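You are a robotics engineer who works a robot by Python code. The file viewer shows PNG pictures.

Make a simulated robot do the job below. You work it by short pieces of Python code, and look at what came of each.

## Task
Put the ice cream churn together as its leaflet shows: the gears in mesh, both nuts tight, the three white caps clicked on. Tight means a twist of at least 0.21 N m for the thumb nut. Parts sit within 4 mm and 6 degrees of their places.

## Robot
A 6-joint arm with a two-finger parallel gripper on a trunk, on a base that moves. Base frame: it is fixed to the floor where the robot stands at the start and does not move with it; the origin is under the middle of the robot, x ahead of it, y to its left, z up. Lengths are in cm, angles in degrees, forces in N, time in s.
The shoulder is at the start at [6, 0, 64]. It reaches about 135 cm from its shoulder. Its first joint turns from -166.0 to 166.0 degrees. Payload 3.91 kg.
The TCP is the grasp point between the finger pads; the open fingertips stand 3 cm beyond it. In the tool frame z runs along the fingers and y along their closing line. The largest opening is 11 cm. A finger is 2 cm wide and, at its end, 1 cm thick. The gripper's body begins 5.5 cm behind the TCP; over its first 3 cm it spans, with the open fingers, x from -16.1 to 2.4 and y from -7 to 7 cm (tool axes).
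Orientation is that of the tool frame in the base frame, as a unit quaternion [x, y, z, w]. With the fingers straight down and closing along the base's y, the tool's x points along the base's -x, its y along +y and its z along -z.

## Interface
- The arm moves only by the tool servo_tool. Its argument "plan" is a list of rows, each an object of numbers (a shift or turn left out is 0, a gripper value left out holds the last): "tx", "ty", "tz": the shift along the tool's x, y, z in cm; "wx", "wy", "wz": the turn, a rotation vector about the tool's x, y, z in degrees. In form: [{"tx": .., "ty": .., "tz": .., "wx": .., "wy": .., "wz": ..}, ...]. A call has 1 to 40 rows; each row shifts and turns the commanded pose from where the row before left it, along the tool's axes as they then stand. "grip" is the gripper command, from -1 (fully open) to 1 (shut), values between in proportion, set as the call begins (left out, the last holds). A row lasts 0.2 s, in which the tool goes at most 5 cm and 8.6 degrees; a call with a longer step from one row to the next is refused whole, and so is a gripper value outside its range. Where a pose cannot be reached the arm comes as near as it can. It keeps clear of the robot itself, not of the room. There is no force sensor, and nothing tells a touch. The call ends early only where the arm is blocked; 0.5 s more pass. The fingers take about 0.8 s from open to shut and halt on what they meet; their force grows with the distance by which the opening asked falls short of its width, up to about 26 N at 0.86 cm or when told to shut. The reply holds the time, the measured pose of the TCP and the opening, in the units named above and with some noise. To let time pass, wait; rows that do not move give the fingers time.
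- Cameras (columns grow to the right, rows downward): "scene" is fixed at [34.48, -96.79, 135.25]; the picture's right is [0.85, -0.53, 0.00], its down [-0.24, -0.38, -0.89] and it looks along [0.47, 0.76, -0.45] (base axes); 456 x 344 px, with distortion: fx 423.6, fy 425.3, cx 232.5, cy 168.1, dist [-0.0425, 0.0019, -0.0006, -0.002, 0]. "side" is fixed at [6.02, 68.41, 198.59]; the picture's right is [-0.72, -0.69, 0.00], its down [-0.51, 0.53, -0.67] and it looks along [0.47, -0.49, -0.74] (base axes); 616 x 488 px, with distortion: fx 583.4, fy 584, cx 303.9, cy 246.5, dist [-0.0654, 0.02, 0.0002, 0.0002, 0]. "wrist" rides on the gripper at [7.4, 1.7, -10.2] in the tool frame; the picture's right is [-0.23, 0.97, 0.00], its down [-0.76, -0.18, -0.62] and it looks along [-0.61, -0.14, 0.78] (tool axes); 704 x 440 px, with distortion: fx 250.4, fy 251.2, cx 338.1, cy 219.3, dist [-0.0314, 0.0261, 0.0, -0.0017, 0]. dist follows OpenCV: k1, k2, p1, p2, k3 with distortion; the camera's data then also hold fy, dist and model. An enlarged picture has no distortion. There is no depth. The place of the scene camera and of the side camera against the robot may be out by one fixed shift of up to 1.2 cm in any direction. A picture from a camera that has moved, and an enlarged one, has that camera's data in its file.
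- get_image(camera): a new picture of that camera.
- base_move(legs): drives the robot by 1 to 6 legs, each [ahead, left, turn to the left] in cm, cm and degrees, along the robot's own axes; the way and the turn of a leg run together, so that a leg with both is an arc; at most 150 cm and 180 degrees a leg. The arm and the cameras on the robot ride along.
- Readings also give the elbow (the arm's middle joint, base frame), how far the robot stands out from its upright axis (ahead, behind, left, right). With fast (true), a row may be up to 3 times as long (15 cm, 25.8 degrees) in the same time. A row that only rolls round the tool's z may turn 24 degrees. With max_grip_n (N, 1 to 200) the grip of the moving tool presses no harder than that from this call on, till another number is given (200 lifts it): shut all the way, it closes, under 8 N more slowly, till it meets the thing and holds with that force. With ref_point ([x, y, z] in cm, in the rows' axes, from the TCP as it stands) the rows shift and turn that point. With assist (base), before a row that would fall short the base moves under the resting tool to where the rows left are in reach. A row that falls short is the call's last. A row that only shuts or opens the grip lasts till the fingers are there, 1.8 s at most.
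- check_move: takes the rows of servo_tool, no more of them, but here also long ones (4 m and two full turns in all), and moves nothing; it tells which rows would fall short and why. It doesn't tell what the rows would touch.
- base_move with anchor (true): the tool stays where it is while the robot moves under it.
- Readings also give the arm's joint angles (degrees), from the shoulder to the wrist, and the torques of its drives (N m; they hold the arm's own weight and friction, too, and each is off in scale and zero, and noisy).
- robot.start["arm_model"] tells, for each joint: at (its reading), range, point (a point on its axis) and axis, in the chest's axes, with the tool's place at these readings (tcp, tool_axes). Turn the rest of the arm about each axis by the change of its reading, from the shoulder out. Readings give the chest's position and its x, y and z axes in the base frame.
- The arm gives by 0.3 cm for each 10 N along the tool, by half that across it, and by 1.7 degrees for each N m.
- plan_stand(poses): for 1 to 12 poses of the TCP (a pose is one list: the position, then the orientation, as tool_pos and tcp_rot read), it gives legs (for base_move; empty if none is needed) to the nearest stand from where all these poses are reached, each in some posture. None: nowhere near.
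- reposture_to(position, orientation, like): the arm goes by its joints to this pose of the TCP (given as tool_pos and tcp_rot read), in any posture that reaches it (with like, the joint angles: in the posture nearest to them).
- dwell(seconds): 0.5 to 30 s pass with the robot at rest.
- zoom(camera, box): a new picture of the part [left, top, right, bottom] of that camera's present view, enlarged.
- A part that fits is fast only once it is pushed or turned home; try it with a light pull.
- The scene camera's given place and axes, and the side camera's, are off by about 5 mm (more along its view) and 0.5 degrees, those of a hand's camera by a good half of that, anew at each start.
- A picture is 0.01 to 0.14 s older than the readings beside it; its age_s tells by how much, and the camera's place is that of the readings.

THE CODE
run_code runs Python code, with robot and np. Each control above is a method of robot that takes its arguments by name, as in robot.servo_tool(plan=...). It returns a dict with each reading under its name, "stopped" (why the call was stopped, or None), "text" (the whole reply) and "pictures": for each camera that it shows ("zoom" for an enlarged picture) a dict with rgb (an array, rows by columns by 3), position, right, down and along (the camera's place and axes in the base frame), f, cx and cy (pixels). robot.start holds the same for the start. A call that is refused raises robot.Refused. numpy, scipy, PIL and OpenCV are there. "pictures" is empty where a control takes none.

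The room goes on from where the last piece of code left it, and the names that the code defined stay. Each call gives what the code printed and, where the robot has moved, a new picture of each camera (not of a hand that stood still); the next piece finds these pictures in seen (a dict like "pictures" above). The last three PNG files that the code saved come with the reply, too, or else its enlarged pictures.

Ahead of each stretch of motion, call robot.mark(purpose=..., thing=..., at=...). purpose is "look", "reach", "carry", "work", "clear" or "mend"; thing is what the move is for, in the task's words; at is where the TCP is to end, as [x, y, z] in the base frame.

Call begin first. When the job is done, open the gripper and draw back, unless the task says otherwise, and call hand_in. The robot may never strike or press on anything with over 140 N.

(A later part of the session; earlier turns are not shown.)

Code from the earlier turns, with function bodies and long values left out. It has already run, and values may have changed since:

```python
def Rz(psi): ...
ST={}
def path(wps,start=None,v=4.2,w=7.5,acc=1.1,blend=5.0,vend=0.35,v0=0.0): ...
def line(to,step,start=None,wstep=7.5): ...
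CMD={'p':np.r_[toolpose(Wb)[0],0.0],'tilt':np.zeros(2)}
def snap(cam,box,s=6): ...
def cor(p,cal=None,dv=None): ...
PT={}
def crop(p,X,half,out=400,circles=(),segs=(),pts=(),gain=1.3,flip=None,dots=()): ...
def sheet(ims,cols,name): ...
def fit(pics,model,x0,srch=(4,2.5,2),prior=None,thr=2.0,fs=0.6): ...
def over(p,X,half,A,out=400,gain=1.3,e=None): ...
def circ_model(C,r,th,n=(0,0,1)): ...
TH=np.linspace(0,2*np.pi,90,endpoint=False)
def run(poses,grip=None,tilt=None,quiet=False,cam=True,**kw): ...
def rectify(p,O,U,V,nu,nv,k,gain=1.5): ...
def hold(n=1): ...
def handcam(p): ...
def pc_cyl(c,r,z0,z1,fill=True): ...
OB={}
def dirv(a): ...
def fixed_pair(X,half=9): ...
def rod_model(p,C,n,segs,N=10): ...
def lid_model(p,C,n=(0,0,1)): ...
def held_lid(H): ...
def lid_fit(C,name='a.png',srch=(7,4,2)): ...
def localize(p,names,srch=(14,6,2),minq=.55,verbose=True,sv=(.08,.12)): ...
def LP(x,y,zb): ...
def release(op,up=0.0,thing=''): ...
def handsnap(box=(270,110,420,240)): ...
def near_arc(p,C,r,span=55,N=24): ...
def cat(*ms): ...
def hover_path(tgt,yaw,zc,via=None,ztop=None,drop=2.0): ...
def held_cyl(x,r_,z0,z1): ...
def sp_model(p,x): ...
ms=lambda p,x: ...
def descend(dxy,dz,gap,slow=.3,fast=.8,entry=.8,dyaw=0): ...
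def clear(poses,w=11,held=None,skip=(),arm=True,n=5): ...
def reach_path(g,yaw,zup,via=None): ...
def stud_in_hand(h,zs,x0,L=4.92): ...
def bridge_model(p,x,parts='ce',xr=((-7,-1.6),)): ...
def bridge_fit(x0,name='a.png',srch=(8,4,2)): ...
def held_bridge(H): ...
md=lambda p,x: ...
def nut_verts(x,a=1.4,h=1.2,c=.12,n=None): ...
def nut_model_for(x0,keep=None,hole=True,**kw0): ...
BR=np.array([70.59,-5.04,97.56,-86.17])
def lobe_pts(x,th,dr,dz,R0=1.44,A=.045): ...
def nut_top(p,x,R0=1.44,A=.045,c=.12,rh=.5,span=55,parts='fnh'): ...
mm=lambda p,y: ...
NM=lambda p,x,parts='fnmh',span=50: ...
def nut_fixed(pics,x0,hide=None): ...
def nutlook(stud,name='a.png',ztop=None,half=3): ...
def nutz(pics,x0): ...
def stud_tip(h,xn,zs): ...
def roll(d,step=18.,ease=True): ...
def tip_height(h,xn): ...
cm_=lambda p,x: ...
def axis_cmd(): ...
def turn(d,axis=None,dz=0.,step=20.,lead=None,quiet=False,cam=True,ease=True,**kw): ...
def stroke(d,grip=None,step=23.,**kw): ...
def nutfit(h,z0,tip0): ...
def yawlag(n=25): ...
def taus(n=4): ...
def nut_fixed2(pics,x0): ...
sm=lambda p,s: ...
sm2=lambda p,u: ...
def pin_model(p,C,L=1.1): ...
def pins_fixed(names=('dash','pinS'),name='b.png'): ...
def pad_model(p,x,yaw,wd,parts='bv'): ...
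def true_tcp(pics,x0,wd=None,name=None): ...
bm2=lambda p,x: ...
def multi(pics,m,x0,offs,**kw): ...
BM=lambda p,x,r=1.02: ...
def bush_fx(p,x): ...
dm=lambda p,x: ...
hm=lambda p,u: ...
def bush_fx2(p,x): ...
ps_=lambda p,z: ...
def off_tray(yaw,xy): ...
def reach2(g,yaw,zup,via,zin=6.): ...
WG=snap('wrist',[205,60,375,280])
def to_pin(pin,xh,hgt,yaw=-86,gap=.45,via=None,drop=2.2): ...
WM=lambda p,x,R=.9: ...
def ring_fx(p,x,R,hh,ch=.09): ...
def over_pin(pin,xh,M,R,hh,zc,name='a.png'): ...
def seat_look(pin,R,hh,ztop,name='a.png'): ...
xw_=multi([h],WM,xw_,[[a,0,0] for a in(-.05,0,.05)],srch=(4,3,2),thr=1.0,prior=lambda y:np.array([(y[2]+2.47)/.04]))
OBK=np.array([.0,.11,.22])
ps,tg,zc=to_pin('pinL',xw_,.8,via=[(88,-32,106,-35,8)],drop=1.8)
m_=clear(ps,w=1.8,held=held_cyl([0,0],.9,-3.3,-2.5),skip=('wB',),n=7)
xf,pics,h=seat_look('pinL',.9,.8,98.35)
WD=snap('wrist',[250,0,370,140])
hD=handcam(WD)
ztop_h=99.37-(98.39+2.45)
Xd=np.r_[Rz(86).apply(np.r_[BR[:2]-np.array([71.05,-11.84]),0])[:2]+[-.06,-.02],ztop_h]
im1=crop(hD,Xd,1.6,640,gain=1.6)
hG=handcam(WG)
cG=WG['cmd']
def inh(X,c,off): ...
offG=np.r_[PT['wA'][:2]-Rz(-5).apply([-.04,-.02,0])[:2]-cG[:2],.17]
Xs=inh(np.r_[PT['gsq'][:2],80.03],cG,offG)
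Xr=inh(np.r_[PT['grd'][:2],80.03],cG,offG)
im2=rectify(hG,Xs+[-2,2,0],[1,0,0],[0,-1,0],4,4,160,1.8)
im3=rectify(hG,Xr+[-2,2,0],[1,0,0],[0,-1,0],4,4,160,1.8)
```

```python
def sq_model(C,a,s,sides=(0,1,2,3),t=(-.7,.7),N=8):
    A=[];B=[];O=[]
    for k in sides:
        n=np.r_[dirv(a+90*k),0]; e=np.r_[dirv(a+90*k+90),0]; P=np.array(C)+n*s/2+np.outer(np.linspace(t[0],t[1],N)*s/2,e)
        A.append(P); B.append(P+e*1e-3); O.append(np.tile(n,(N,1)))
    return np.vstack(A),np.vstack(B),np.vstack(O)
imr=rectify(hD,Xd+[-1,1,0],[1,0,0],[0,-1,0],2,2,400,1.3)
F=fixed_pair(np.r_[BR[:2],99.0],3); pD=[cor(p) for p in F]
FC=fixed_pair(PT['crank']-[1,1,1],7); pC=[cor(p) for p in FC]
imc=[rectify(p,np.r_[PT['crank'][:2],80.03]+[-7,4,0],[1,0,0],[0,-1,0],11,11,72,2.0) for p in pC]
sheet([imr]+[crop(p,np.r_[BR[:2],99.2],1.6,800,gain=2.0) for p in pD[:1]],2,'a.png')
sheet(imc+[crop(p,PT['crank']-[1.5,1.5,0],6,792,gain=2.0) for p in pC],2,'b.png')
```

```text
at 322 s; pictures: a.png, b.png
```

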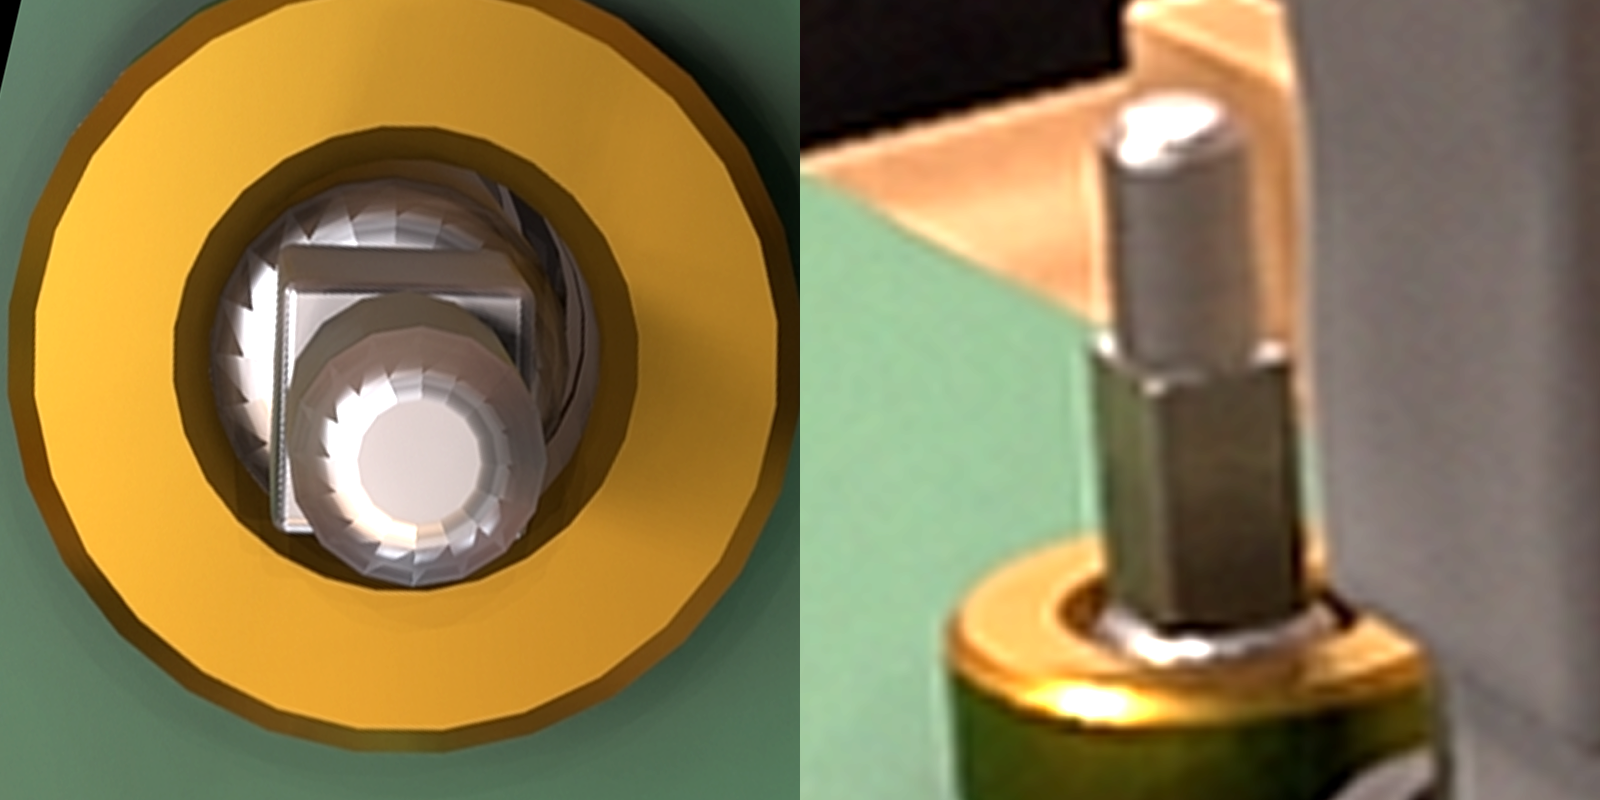

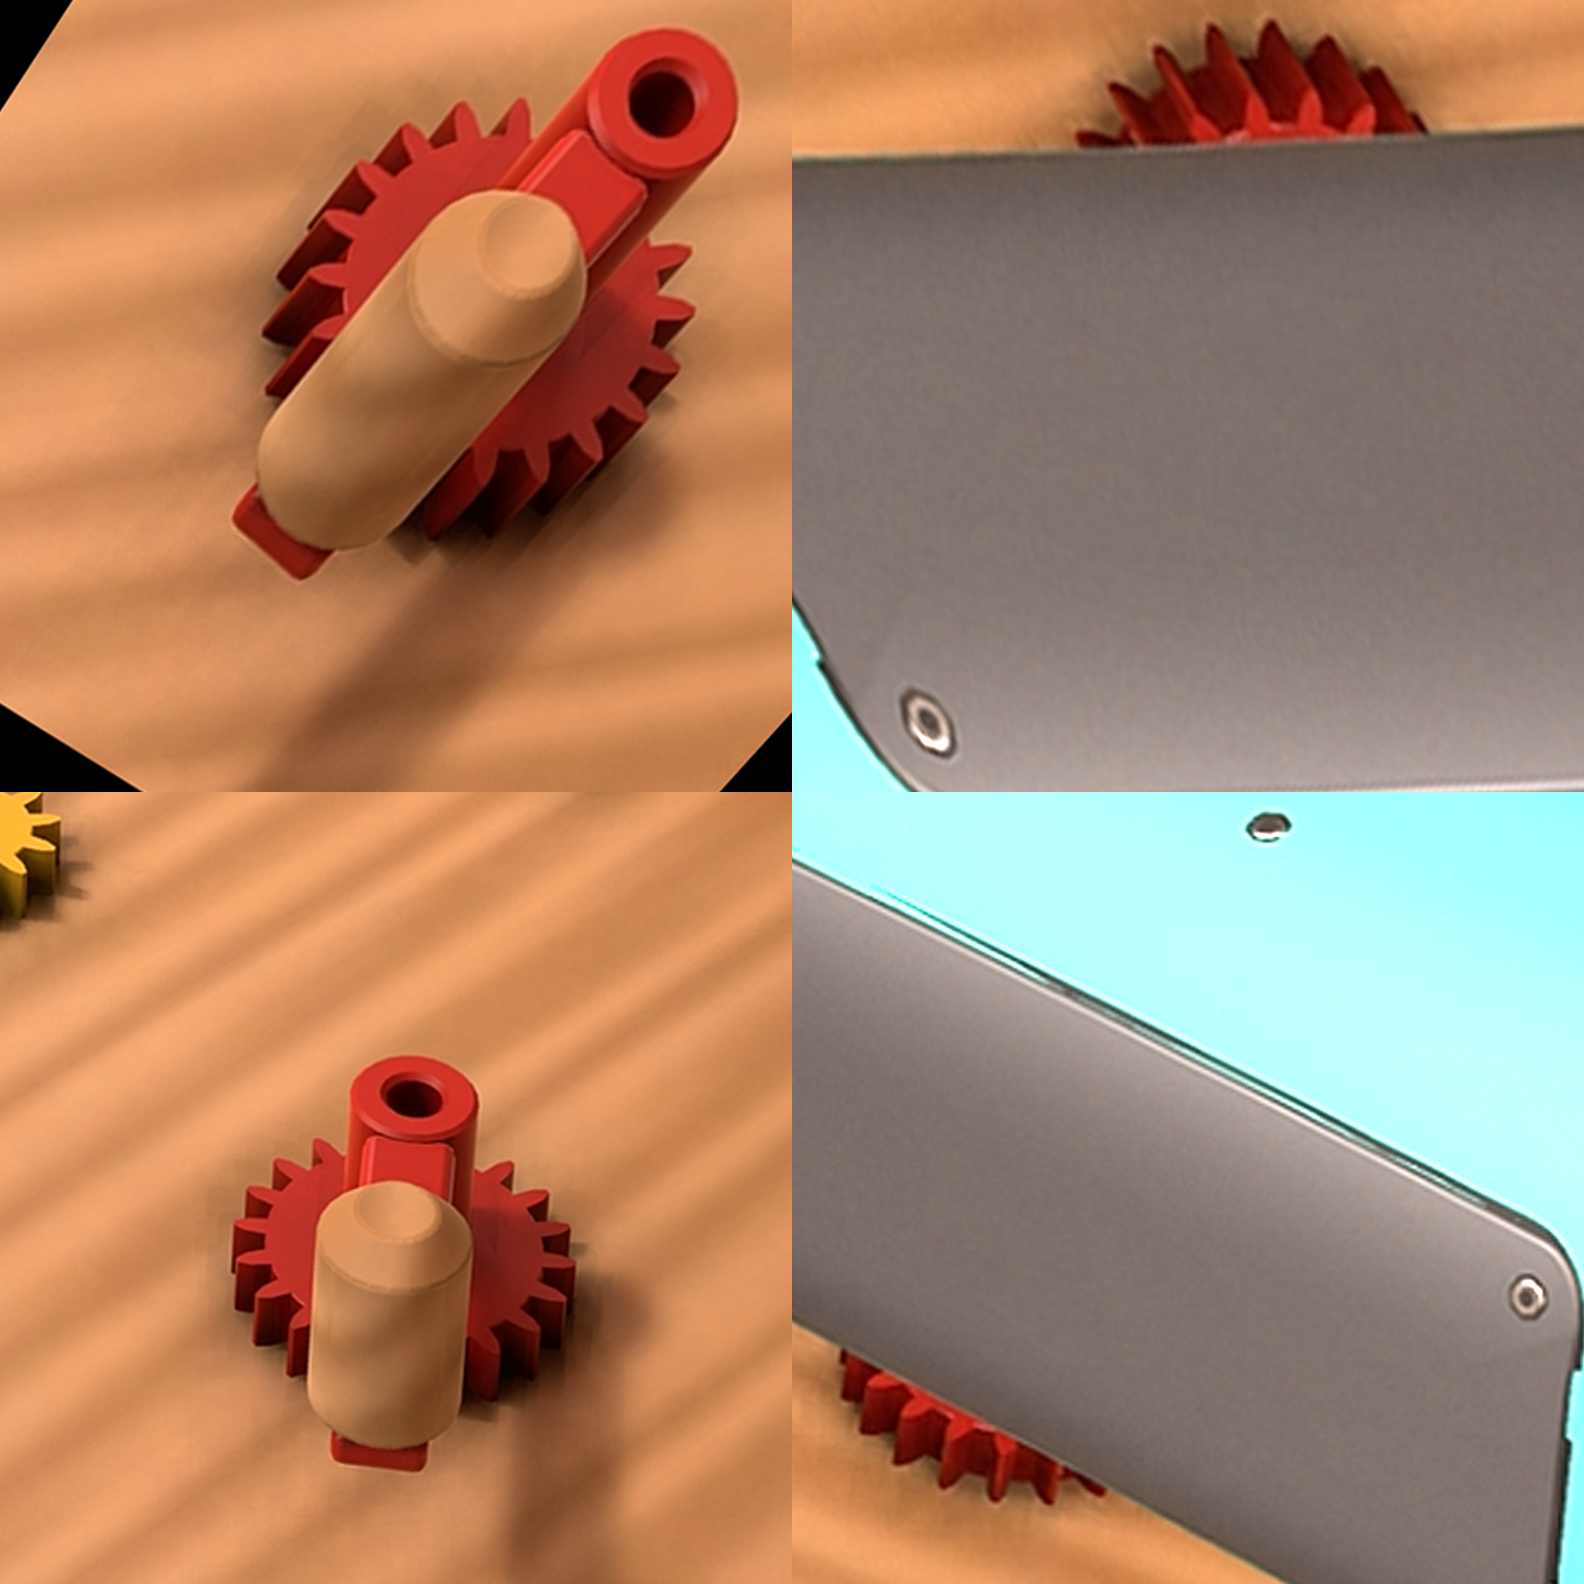

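```python
OB['wB']=pc_cyl(PT['pinL'][:2],.9,97.6,98.35); PT['pinL'][:2]=[71.07,-11.8]
def gear_model(x,N,ro,rr,w=(.055,.125,.16),ks=None,tip=True):
    """top outline of the teeth: x = centre (3), tooth angle"""
    A=[];B=[];O=[]; rs=np.array([ro,ro-.2,rr+.1]); 
    for k in (range(N) if ks is None else ks):
        u=np.r_[dirv(x[3]+360./N*k),0]; v=np.r_[dirv(x[3]+360./N*k+90),0]
        for s in(-1,1):
            for (r0,w0),(r1,w1),ts in(((rs[0],w[0]),(rs[1],w[1]),(.5,)),((rs[1],w[1]),(rs[2],w[2]),(.2,.8))):
                for t in ts:
                    P=x[:3]+u*(r0+(r1-r0)*t)+v*s*(w0+(w1-w0)*t); A.append(P); B.append(P+(u*(r1-r0)+v*s*(w1-w0))*1e-3); O.append(v*s)
        if tip: P=x[:3]+u*ro; A.append(P); B.append(P+v*1e-3); O.append(u)
    return np.array(A),np.array(B),np.array(O)
GS=lambda p,x:cat(gear_model(np.array(x),10,1.44,.93),sq_model(x[:3],x[3],.712))
xg=fit([hG],GS,np.r_[Xs[:2]+[-.01,-.03],Xs[2],22.5],srch=(5,3,2),thr=1.0,prior=lambda y:np.array([(y[2]-Xs[2])/.02])); print('gsq in WG',xg,fit.q)
PT['gsq']=np.r_[cG[:2]+offG[:2]+Rz(cG[3]).apply([xg[0],xg[1],0])[:2],80.03]; print(PT['gsq'])
sheet([over(hG,xg[:3],2,GS(hG,xg)[0],800,1.8)],1,'b.png')
yw=17.4; g=np.r_[PT['gsq'][:2]-np.array([-.14,.03]),82.23]
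ps=reach2(g,yw,109.0,[(73,-24,109,-55,4),(69,-33,101,2,5)],zin=8)
m_=clear(ps,w=4.4,skip=('wB','bridge'),n=7)
```

```text
gsq in WG [-4.23 -0.99 -2.21 22.59] (0.18, 0.68)
[ 66.73 -29.88  80.03]
rows 24 clear: [('finger', 'gsq', 0.65, 23.5), ('finger', 'pinL', 1.78, 0.0), ('finger', 'wA', 3.0, 0.0), ('body', 'pinL', 3.0, 0.0), ('finger', 'bucket', 3.08, 0.0), ('body', 'lugs', 3.14, 22.0), ('finger', 'nutA', 3.17, 0.0)] | body/arm [('body', 'pinL', 3.0), ('body', 'lugs', 3.1), ('body', 'nutA', 3.8)]
at 322 s; pictures: b.png
```

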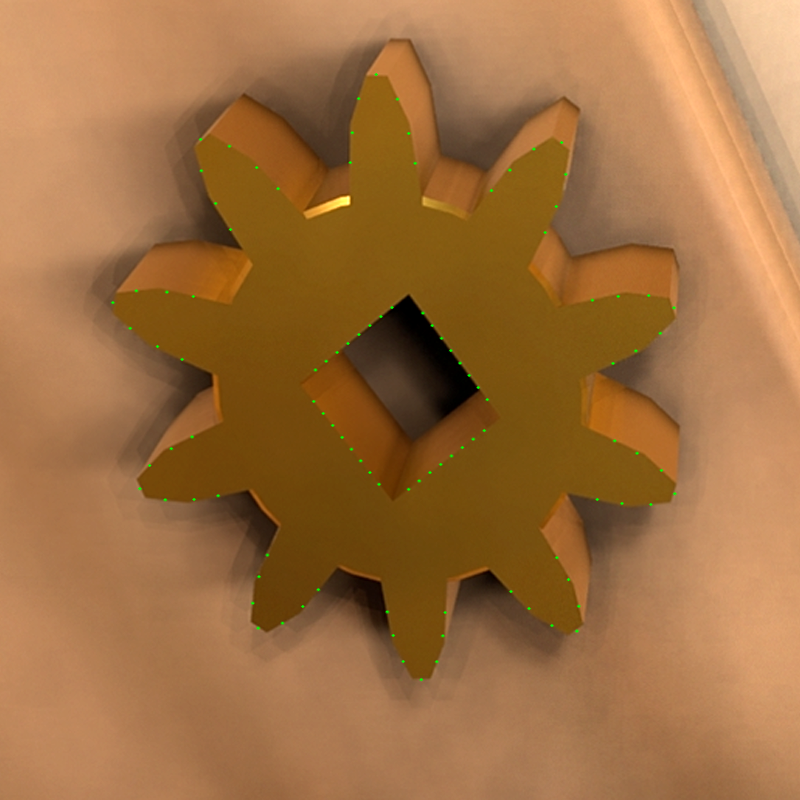

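```python
release(4.4,0,'second black washer')
robot.mark(purpose='reach',thing='square-hole gear',at=list(g))
run(ps)
w,h=handsnap()
def GSfit(h,x0,offs=((0,0,0,0),),sz=.05): return multi([h],GS,x0,[np.array(o) for o in offs],srch=(6,3,2),thr=1.0,prior=lambda y:np.array([(y[2]-x0[2])/sz]))
xg=GSfit(h,np.array([0,0,-2.35,0]),[(a,b,0,0) for a in(-.1,0,.1) for b in(-.1,0,.1)]); print('gear in hand',xg,fit.q)
F=fixed_pair(PT['gsq'],4); pics=[cor(p) for p in F]
sheet([over(h,xg[:3],2.8,GS(h,xg)[0],640,1.8)]+[crop(p,PT['gsq'],3.5,640,gain=2.0) for p in pics],3,'a.png')
```

```text
t 328.9 cmd [ 66.87 -29.91  82.23  17.4 ] read-cmd [-0.23  0.14  0.2 ] cam-cmd [-0.08  0.15  0.16] rot [ 0.32  0.1  -0.42] w 4.4 tau [ -0.54 -17.44 -24.04   0.16  -0.14   0.14] 
gear in hand [-0.15 -0.13 -2.29  0.38] (0.24, 0.68)
at 329 s; pictures: scene, wrist, side, a.png
```

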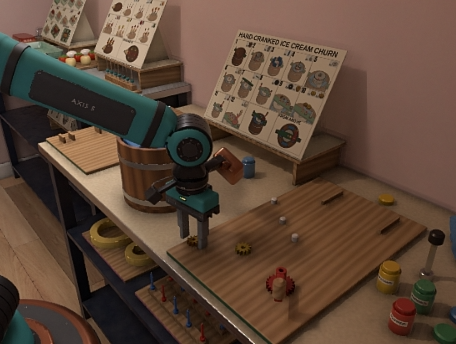

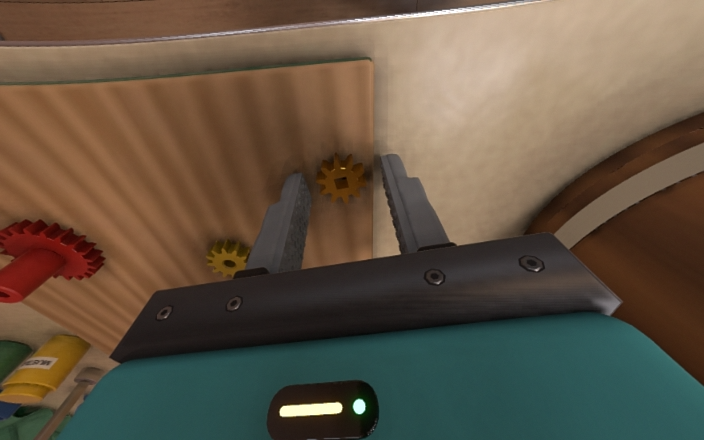

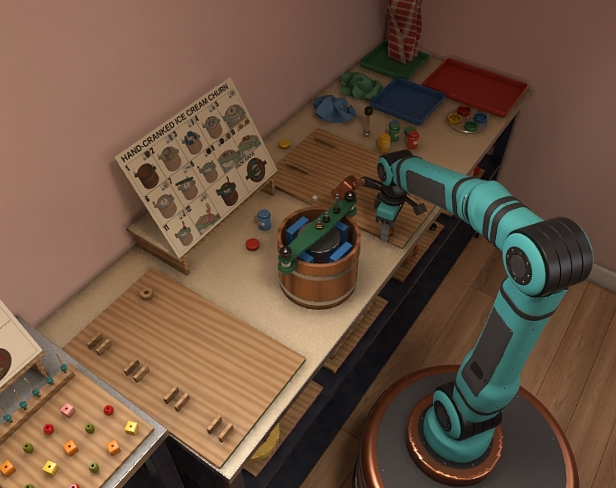

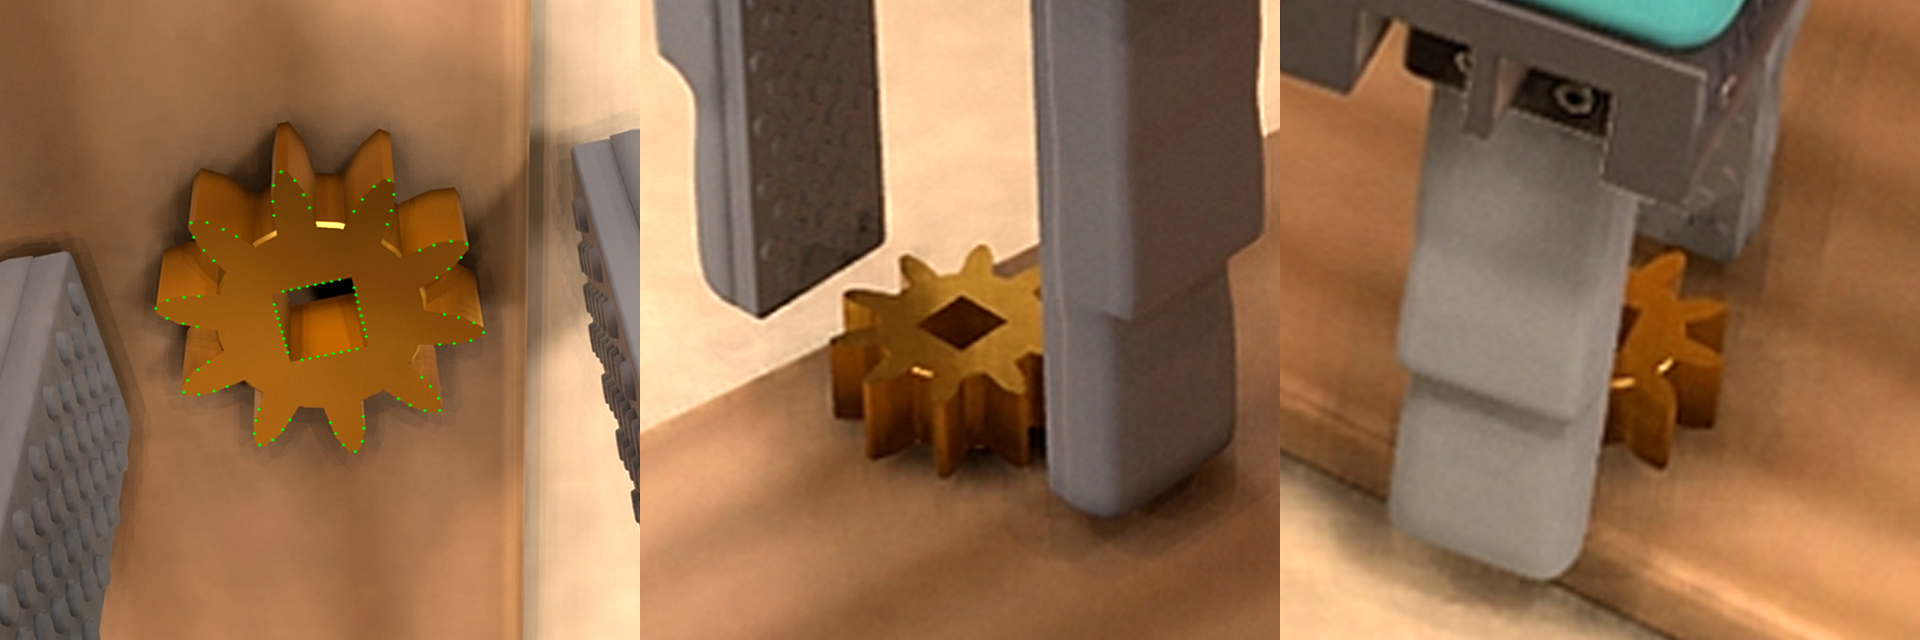

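```python
run(hold(),grip=0)
w,h=handsnap(); xg=GSfit(h,np.array([xg[0],-.02,-2.3,0]),[(a,0,0,0) for a in(-.05,0,.05)]); print('gear in hand',xg,fit.q)
PT['dash'][:2]=BR[:2]
yw=-87.3-xg[3]+.2
tg=PT['dash'][:2]-OBK[:2]-Rz(yw).apply([xg[0],xg[1],0])[:2]; zc=100.47+.4+1.0-xg[2]-OBK[2]
c=CMD['p'].copy()
ps=path([(c[0],c[1]-.5,c[2]+9,c[3],5),(64.5,-27,104,-15,6),(63,-10,107,-72,5),(tg[0]-2.5,tg[1],zc+2.4,yw,2),(tg[0],tg[1],zc+2,yw,1.4),(tg[0],tg[1],zc,yw)],acc=.9,v=4.0,vend=.2)
m_=clear(ps,w=2.8,held=held_cyl([xg[0],0],1.45,-3.3,-2.3),skip=('gsq',),n=7)
sheet([over(h,xg[:3],2.4,GS(h,xg)[0],700,1.8)],1,'b.png')
```

```text
t 329.4 cmd [ 66.87 -29.91  82.23  17.4 ] read-cmd [-0.23  0.15  0.2 ] cam-cmd [-0.07  0.15  0.15] rot [ 0.36  0.16 -0.43] w 2.65 tau [ -0.09 -17.05 -23.78   0.16   0.02   0.04] 
gear in hand [-0.15  0.   -2.29  0.22] (0.26, 0.72)
rows 22 clear: [('held', 'dash', 0.37, 22.0), ('held', 'pinS', 0.92, 22.0), ('finger', 'dash', 1.12, 22.0), ('finger', 'pinS', 1.8, 22.0), ('held', 'bush', 2.49, 22.0), ('held', 'wA', 2.51, 22.0), ('finger', 'bush', 2.8, 22.0)] | body/arm [('body', 'bridge', 3.0), ('body', 'lugs', 3.1), ('body', 'nutA', 3.6)]
at 329 s; pictures: scene, wrist, side, b.png
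```

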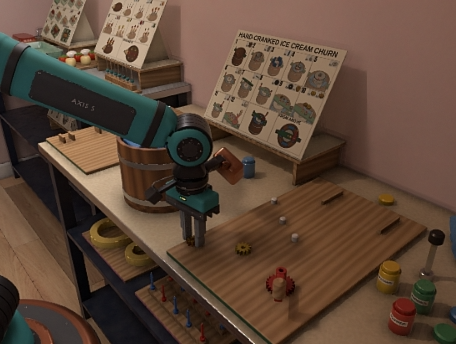

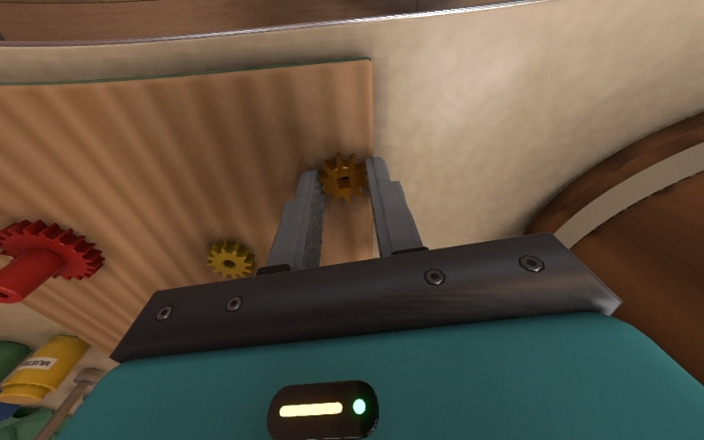

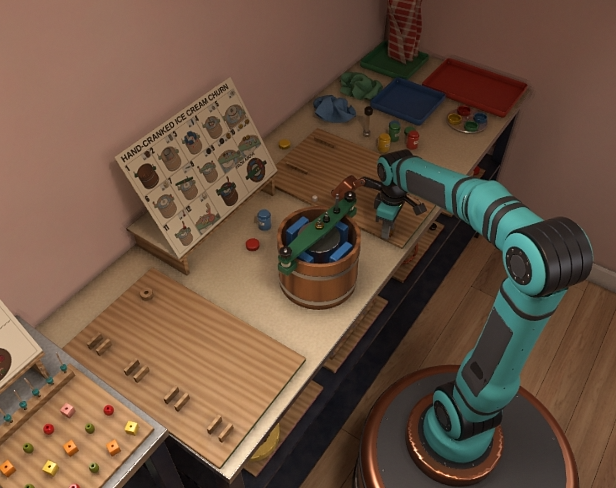

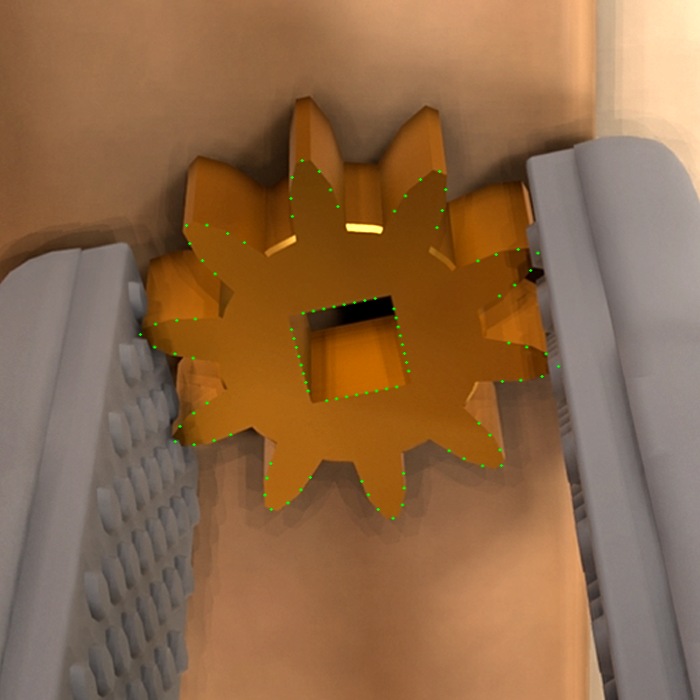

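```python
robot.mark(purpose='carry',thing='square-hole gear',at=[BR[0],BR[1],101.65])
run(ps)
w,h=handsnap(); xg2=GSfit(h,xg,[(a,0,0,0) for a in(-.04,0,.04)],sz=.03); print('gear in hand',xg2,fit.q)
F=fixed_pair(PT['dash'],5); pics=[cor(p) for p in F]
def gear_vis(p,x,N,ro,rr,yaw,cache={}):
    """teeth that stand out of the fingers towards a fixed camera's free side"""
    ks=[k for k in range(N) if np.cos(np.radians(np.round(x[3])+360./N*k-yaw))*(1 if p['cam']=='scene' else -1)>.55]
    return gear_model(np.array(x),N,ro,rr,ks=ks)
x0=np.r_[BR[:2],101.87,yw+xg2[3]]
gm=lambda p,x:gear_model(np.array(x),10,1.44,.93,ks=(0,1,9) if p['cam']=='scene' else (4,5,6))
xf=multi(pics,gm,x0,[[a,b,0,0] for a in(-.06,.06) for b in(-.06,.06)],srch=(4,3,2),thr=1.0,prior=lambda y:np.array([(y[3]-x0[3])/.5])); print('gear fixed',xf,fit.q)
dm=lambda p,x:rod_model(p,np.r_[x,100.47],[0,0],[(.3,.95,.28)],10)
xd=fit(pics,dm,PT['dash'][:2],srch=(4,2,2),thr=1.0); print('dasher',xd,fit.q)
sheet([over(h,xg2[:3]-[0,0,1.5],2.6,GS(h,xg2)[0],640,1.8)]+[over(p,PT['dash'],3,np.vstack([gm(p,xf)[0],dm(p,xd)[0]]),640,2.0) for p in pics],3,'a.png')
```

```text
t 334.7 cmd [ 70.63  -5.31 103.94 -87.32] read-cmd [0.07 0.13 0.36] cam-cmd [0.   0.03 0.27] rot [-0.03  0.01 -0.2 ] w 2.65 tau [  0.07 -14.73 -25.16  -0.06  -0.08   0.  ] 
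gear in hand [-0.14  0.   -2.28  0.18] (0.25, 0.67)
gear fixed [ 70.74  -5.09 101.76 -87.19] (0.2, 0.83)
dasher [70.59 -5.08] (0.22, 0.7)
at 335 s; pictures: scene, wrist, side, a.png
```

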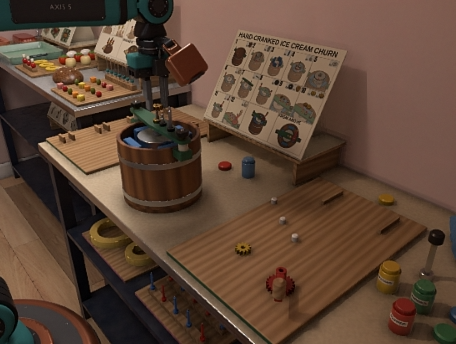

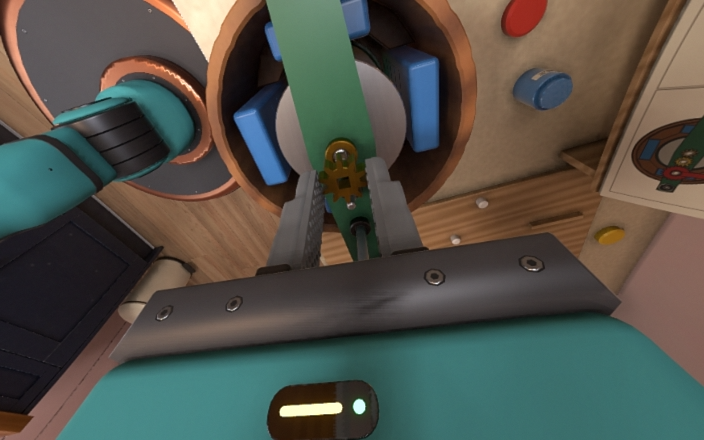

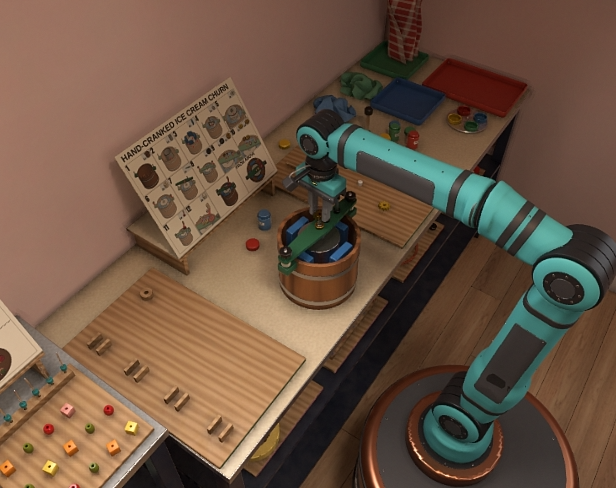

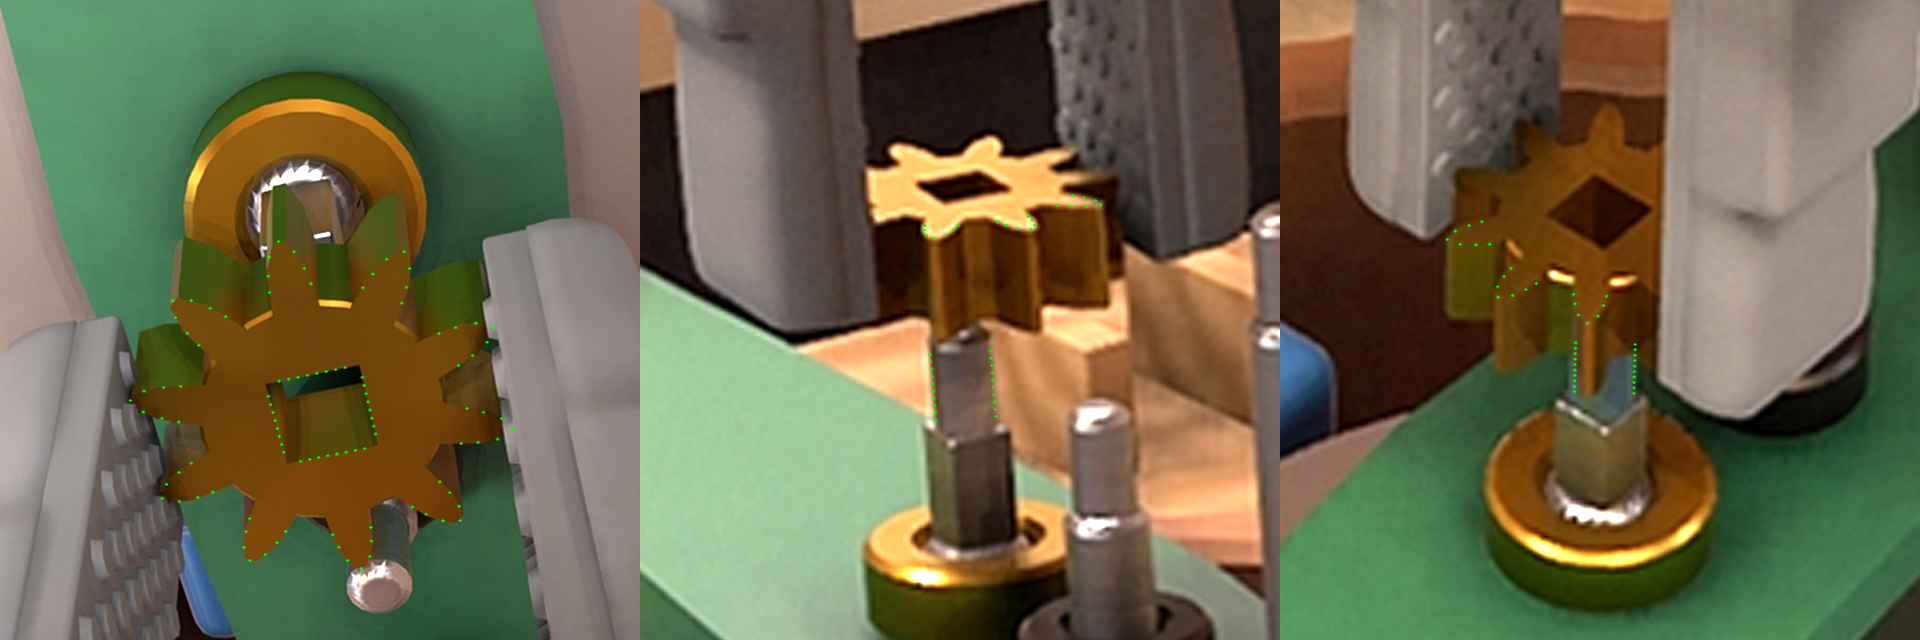

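```python
zb=98.35-(xf[2]-xg2[2])
bm=lambda p,u:cat(near_arc(p,np.r_[u,zb],1.01,85,30),near_arc(p,np.r_[u,zb-.09],1.1,85,30),near_arc(p,np.r_[u,zb],.62,60,14))
u=multi([h],bm,xg2[:2],[[a,b] for a in(-.1,0,.1) for b in(-.15,0)],srch=(6,3,2),thr=1.0); print('bush in hand',u,fit.q,'shift',Rz(yw).apply(np.r_[u-xg2[:2],0])[:2])
def sq_edges(p,x,a,z0=98.45,z1=99.25,s=.63):
    """the two outline edges of the upright square"""
    C=np.array([np.r_[x[:2],0]+np.r_[dirv(a+45+90*k)*s/np.sqrt(2)*.97,0] for k in range(4)]); v=np.array(p['position'])[:2]-x[:2]; t=np.r_[-v[1],v[0],0]/np.linalg.norm(v); ms=[]
    for sg in(-1,1):
        P=C[np.argmax(sg*C@t)]+np.outer(np.linspace(z0,z1,10),[0,0,1]); ms.append((P,P+[0,0,1e-3],np.tile(sg*t,(10,1))))
    return cat(*ms)
dm2=lambda p,x:sq_edges(p,np.array(x),-87.5,98.6,99.25)
xd2=fit(pics,dm2,[70.6,-5.06],srch=(4,2,2),thr=1.0); print('square',xd2,fit.q)
hm_=lambda p,x:sq_model(np.r_[x[:2],xf[2]],-87.2,.712)
xh2=fit(pics,hm_,xf[:2],srch=(4,2,2),thr=1.0); print('hole',xh2,fit.q,'shift',xd2-xh2)
sheet([over(h,np.r_[0,0,zb],1.6,bm(h,u)[0],640,1.8)]+[over(p,PT['dash'],2.3,np.vstack([dm2(p,xd2)[0],hm_(p,xh2)[0]]),640,2.0) for p in pics],3,'a.png')
```

```text
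bush in hand [-0.14 -0.12] (0.53, 0.57) shift [-0.12 -0.01]
square [70.6  -5.06] (0.06, 0.97)
hole [70.75 -5.12] (0.13, 0.95) shift [-0.15  0.06]
at 335 s; pictures: a.png
```

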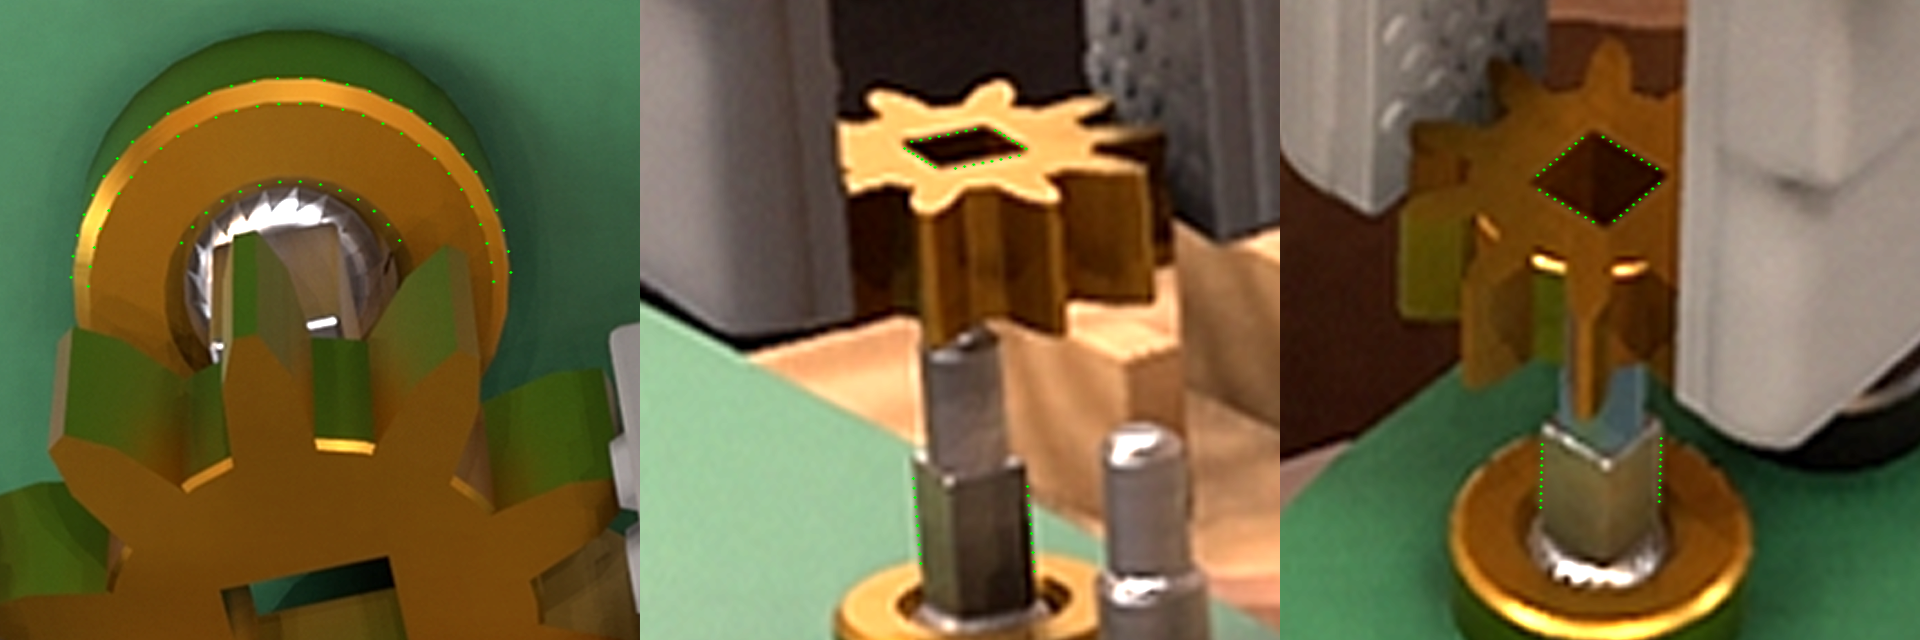

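```python
run(descend((-.14,.03),-1.72,.29,slow=.25,entry=2))
w,h=handsnap(); xg3=GSfit(h,xg2,[(a,0,0,0) for a in(-.04,0,.04)],sz=.05); print('gear in hand',xg3,fit.q)
F=fixed_pair(PT['dash'],5); pics=[cor(p) for p in F]
x0=np.r_[70.6,-5.06,100.1,-87.2]
xf=multi(pics,gm,x0,[[0,0,z,0] for z in(-.05,.1,.25)],srch=(4,3,2),thr=1.0,prior=lambda y:np.array([(y[3]-x0[3])/.5])); print('gear fixed',xf,fit.q)
sheet([over(h,xg3[:3],2.0,GS(h,xg3)[0],640,1.8)]+[over(p,PT['dash']-[0,0,1],2.6,gm(p,xf)[0],640,2.0) for p in pics],3,'a.png')
```

```text
t 336.9 cmd [ 70.49  -5.28 102.22 -87.32] read-cmd [-0.08  0.01  0.21] cam-cmd [-0.13 -0.13  0.26] rot [ 0.   -0.09 -0.2 ] w 2.65 tau [ -0.55 -14.65 -24.32  -0.23   0.05   0.08] 
gear in hand [-0.16  0.01 -2.26  0.22] (0.21, 0.62)
gear fixed [ 70.53  -5.15  99.98 -87.19] (0.19, 0.81)
at 337 s; pictures: scene, wrist, side, a.png
```

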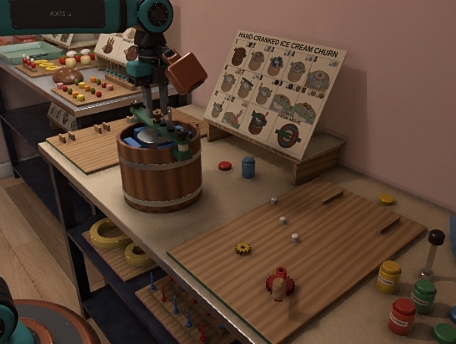

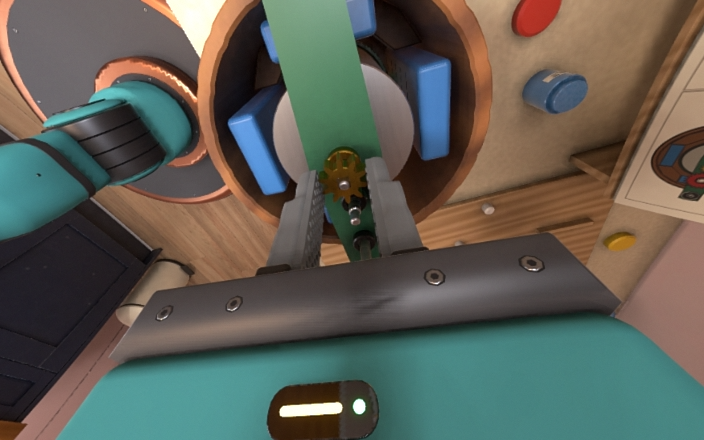

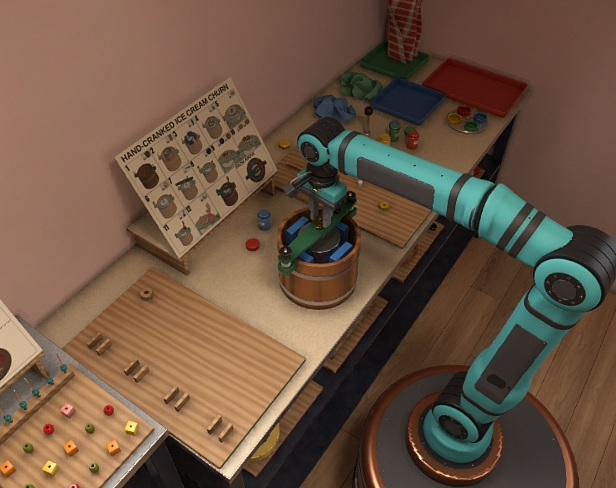

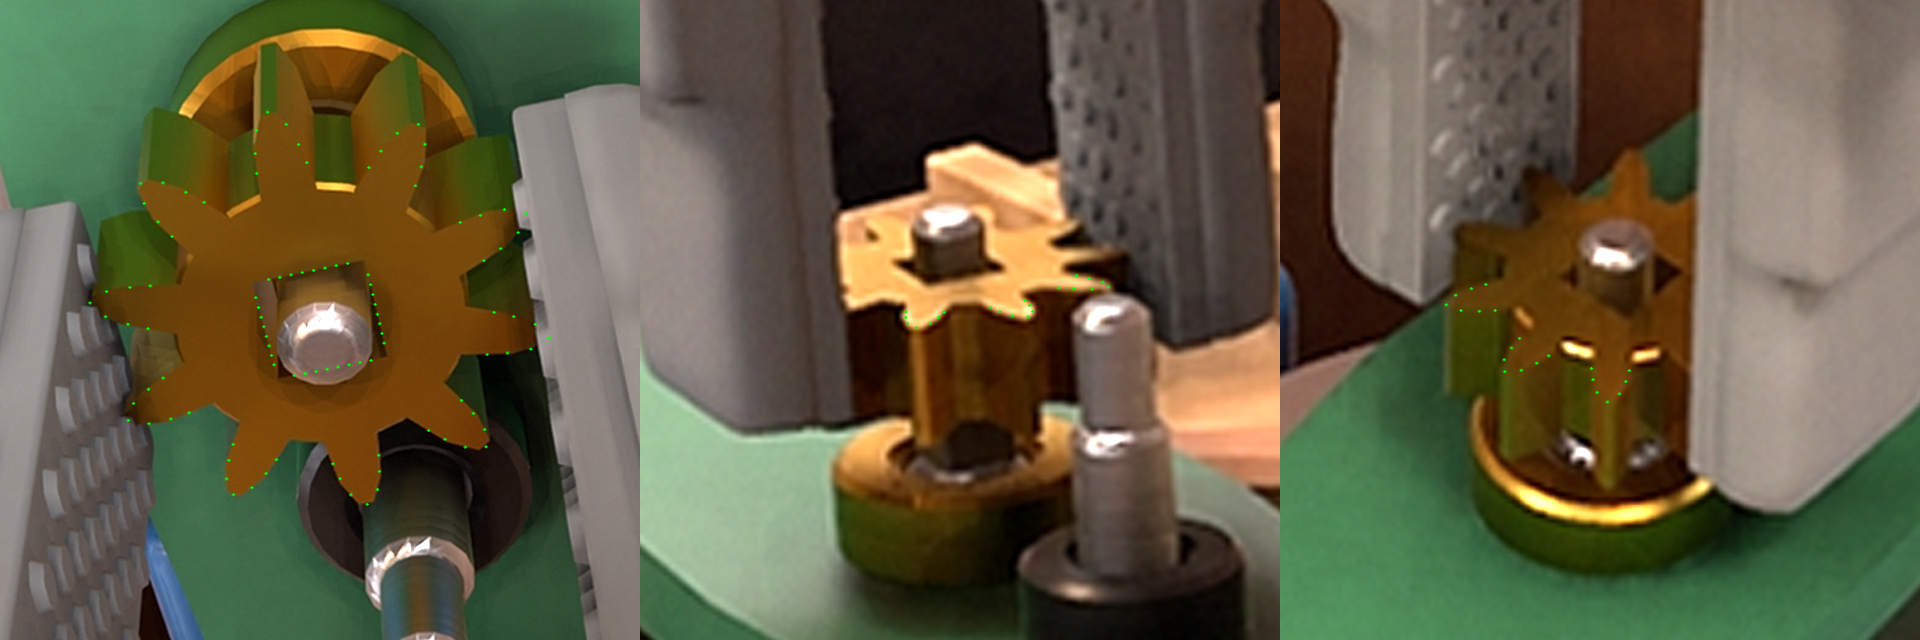

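```python
c=CMD['p'].copy(); run(line(c+[.06,.06,-.68,0],.23))
w,h=handsnap(); xg3=GSfit(h,xg2,[(a,0,0,0) for a in(-.04,0,.04)],sz=.05); print('gear in hand',xg3,fit.q)
F=fixed_pair(PT['dash'],5); pics=[cor(p) for p in F]
x0=np.r_[70.6,-5.06,99.36,-87.2]
xf=multi(pics,gm,x0,[[0,0,z,0] for z in(-.05,.1)],srch=(4,3,2),thr=1.0,prior=lambda y:np.array([(y[3]-x0[3])/.5])); print('gear fixed',xf,fit.q)
sheet([over(h,xg3[:3],2.0,GS(h,xg3)[0],640,1.8)]+[over(p,PT['dash']-[0,0,1],2.6,gm(p,xf)[0],640,2.0) for p in pics],3,'a.png')
# the idler, from the earlier close wrist picture
GR=lambda p,x,ks=None:cat(gear_model(np.array(x),12,1.69,1.18,ks=ks),circ_model(np.array(x[:3]),.53,TH[::4]))
best=None
for a in range(0,30,5):
    xr=fit([hG],lambda p,x:GR(p,x,ks=(3,4,5,6,7,8,9,10,11)),np.r_[Xr[0]+.02,Xr[1]+.03,-2.22,a],srch=(6,3,2),thr=1.0,prior=lambda y:np.array([(y[2]+2.22)/.02]))
    if best is None or fit.q[1]>best[1][1]: best=(xr,fit.q)
xr=best[0]; print('idler in WG',xr,best[1],'base',cG[:2]+offG[:2]+Rz(cG[3]).apply([xr[0],xr[1],0])[:2])
Fr=fixed_pair(PT['grd'],4); pr=[cor(p) for p in Fr]
xr2=multi(pr[:1],GR,np.r_[PT['grd'][:2],80.03,xr[3]-5.2],[[0,0,0,0]],srch=(5,3,2),thr=1.0,prior=lambda y:np.array([(y[2]-80.03)/.01])); print('idler scene',xr2,fit.q)
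sheet([over(hG,xr[:3],2.2,GR(hG,xr)[0],800,1.8),over(pr[0],xr2[:3],2.4,GR(pr[0],xr2)[0],800,1.8)],2,'b.png')
```

```text
t 337.7 cmd [ 70.55  -5.22 101.54 -87.32] read-cmd [-0.08  0.21  0.26] cam-cmd [-0.05  0.02  0.26] rot [-0.07 -0.   -0.11] w 2.65 tau [ -0.86 -13.76 -24.31  -0.11  -0.1    0.04] 
gear in hand [-0.19  0.01 -2.19  0.22] (0.21, 0.65)
gear fixed [ 70.56  -5.03  99.34 -87.3 ] (0.2, 0.79)
idler in WG [ 3.82 -7.94 -2.12  9.31] (0.27, 0.8) base [ 74.15 -37.51]
idler scene [ 74.22 -37.73  80.03   4.09] (0.2, 0.83)
at 338 s; pictures: scene, wrist, side, a.png, b.png
```

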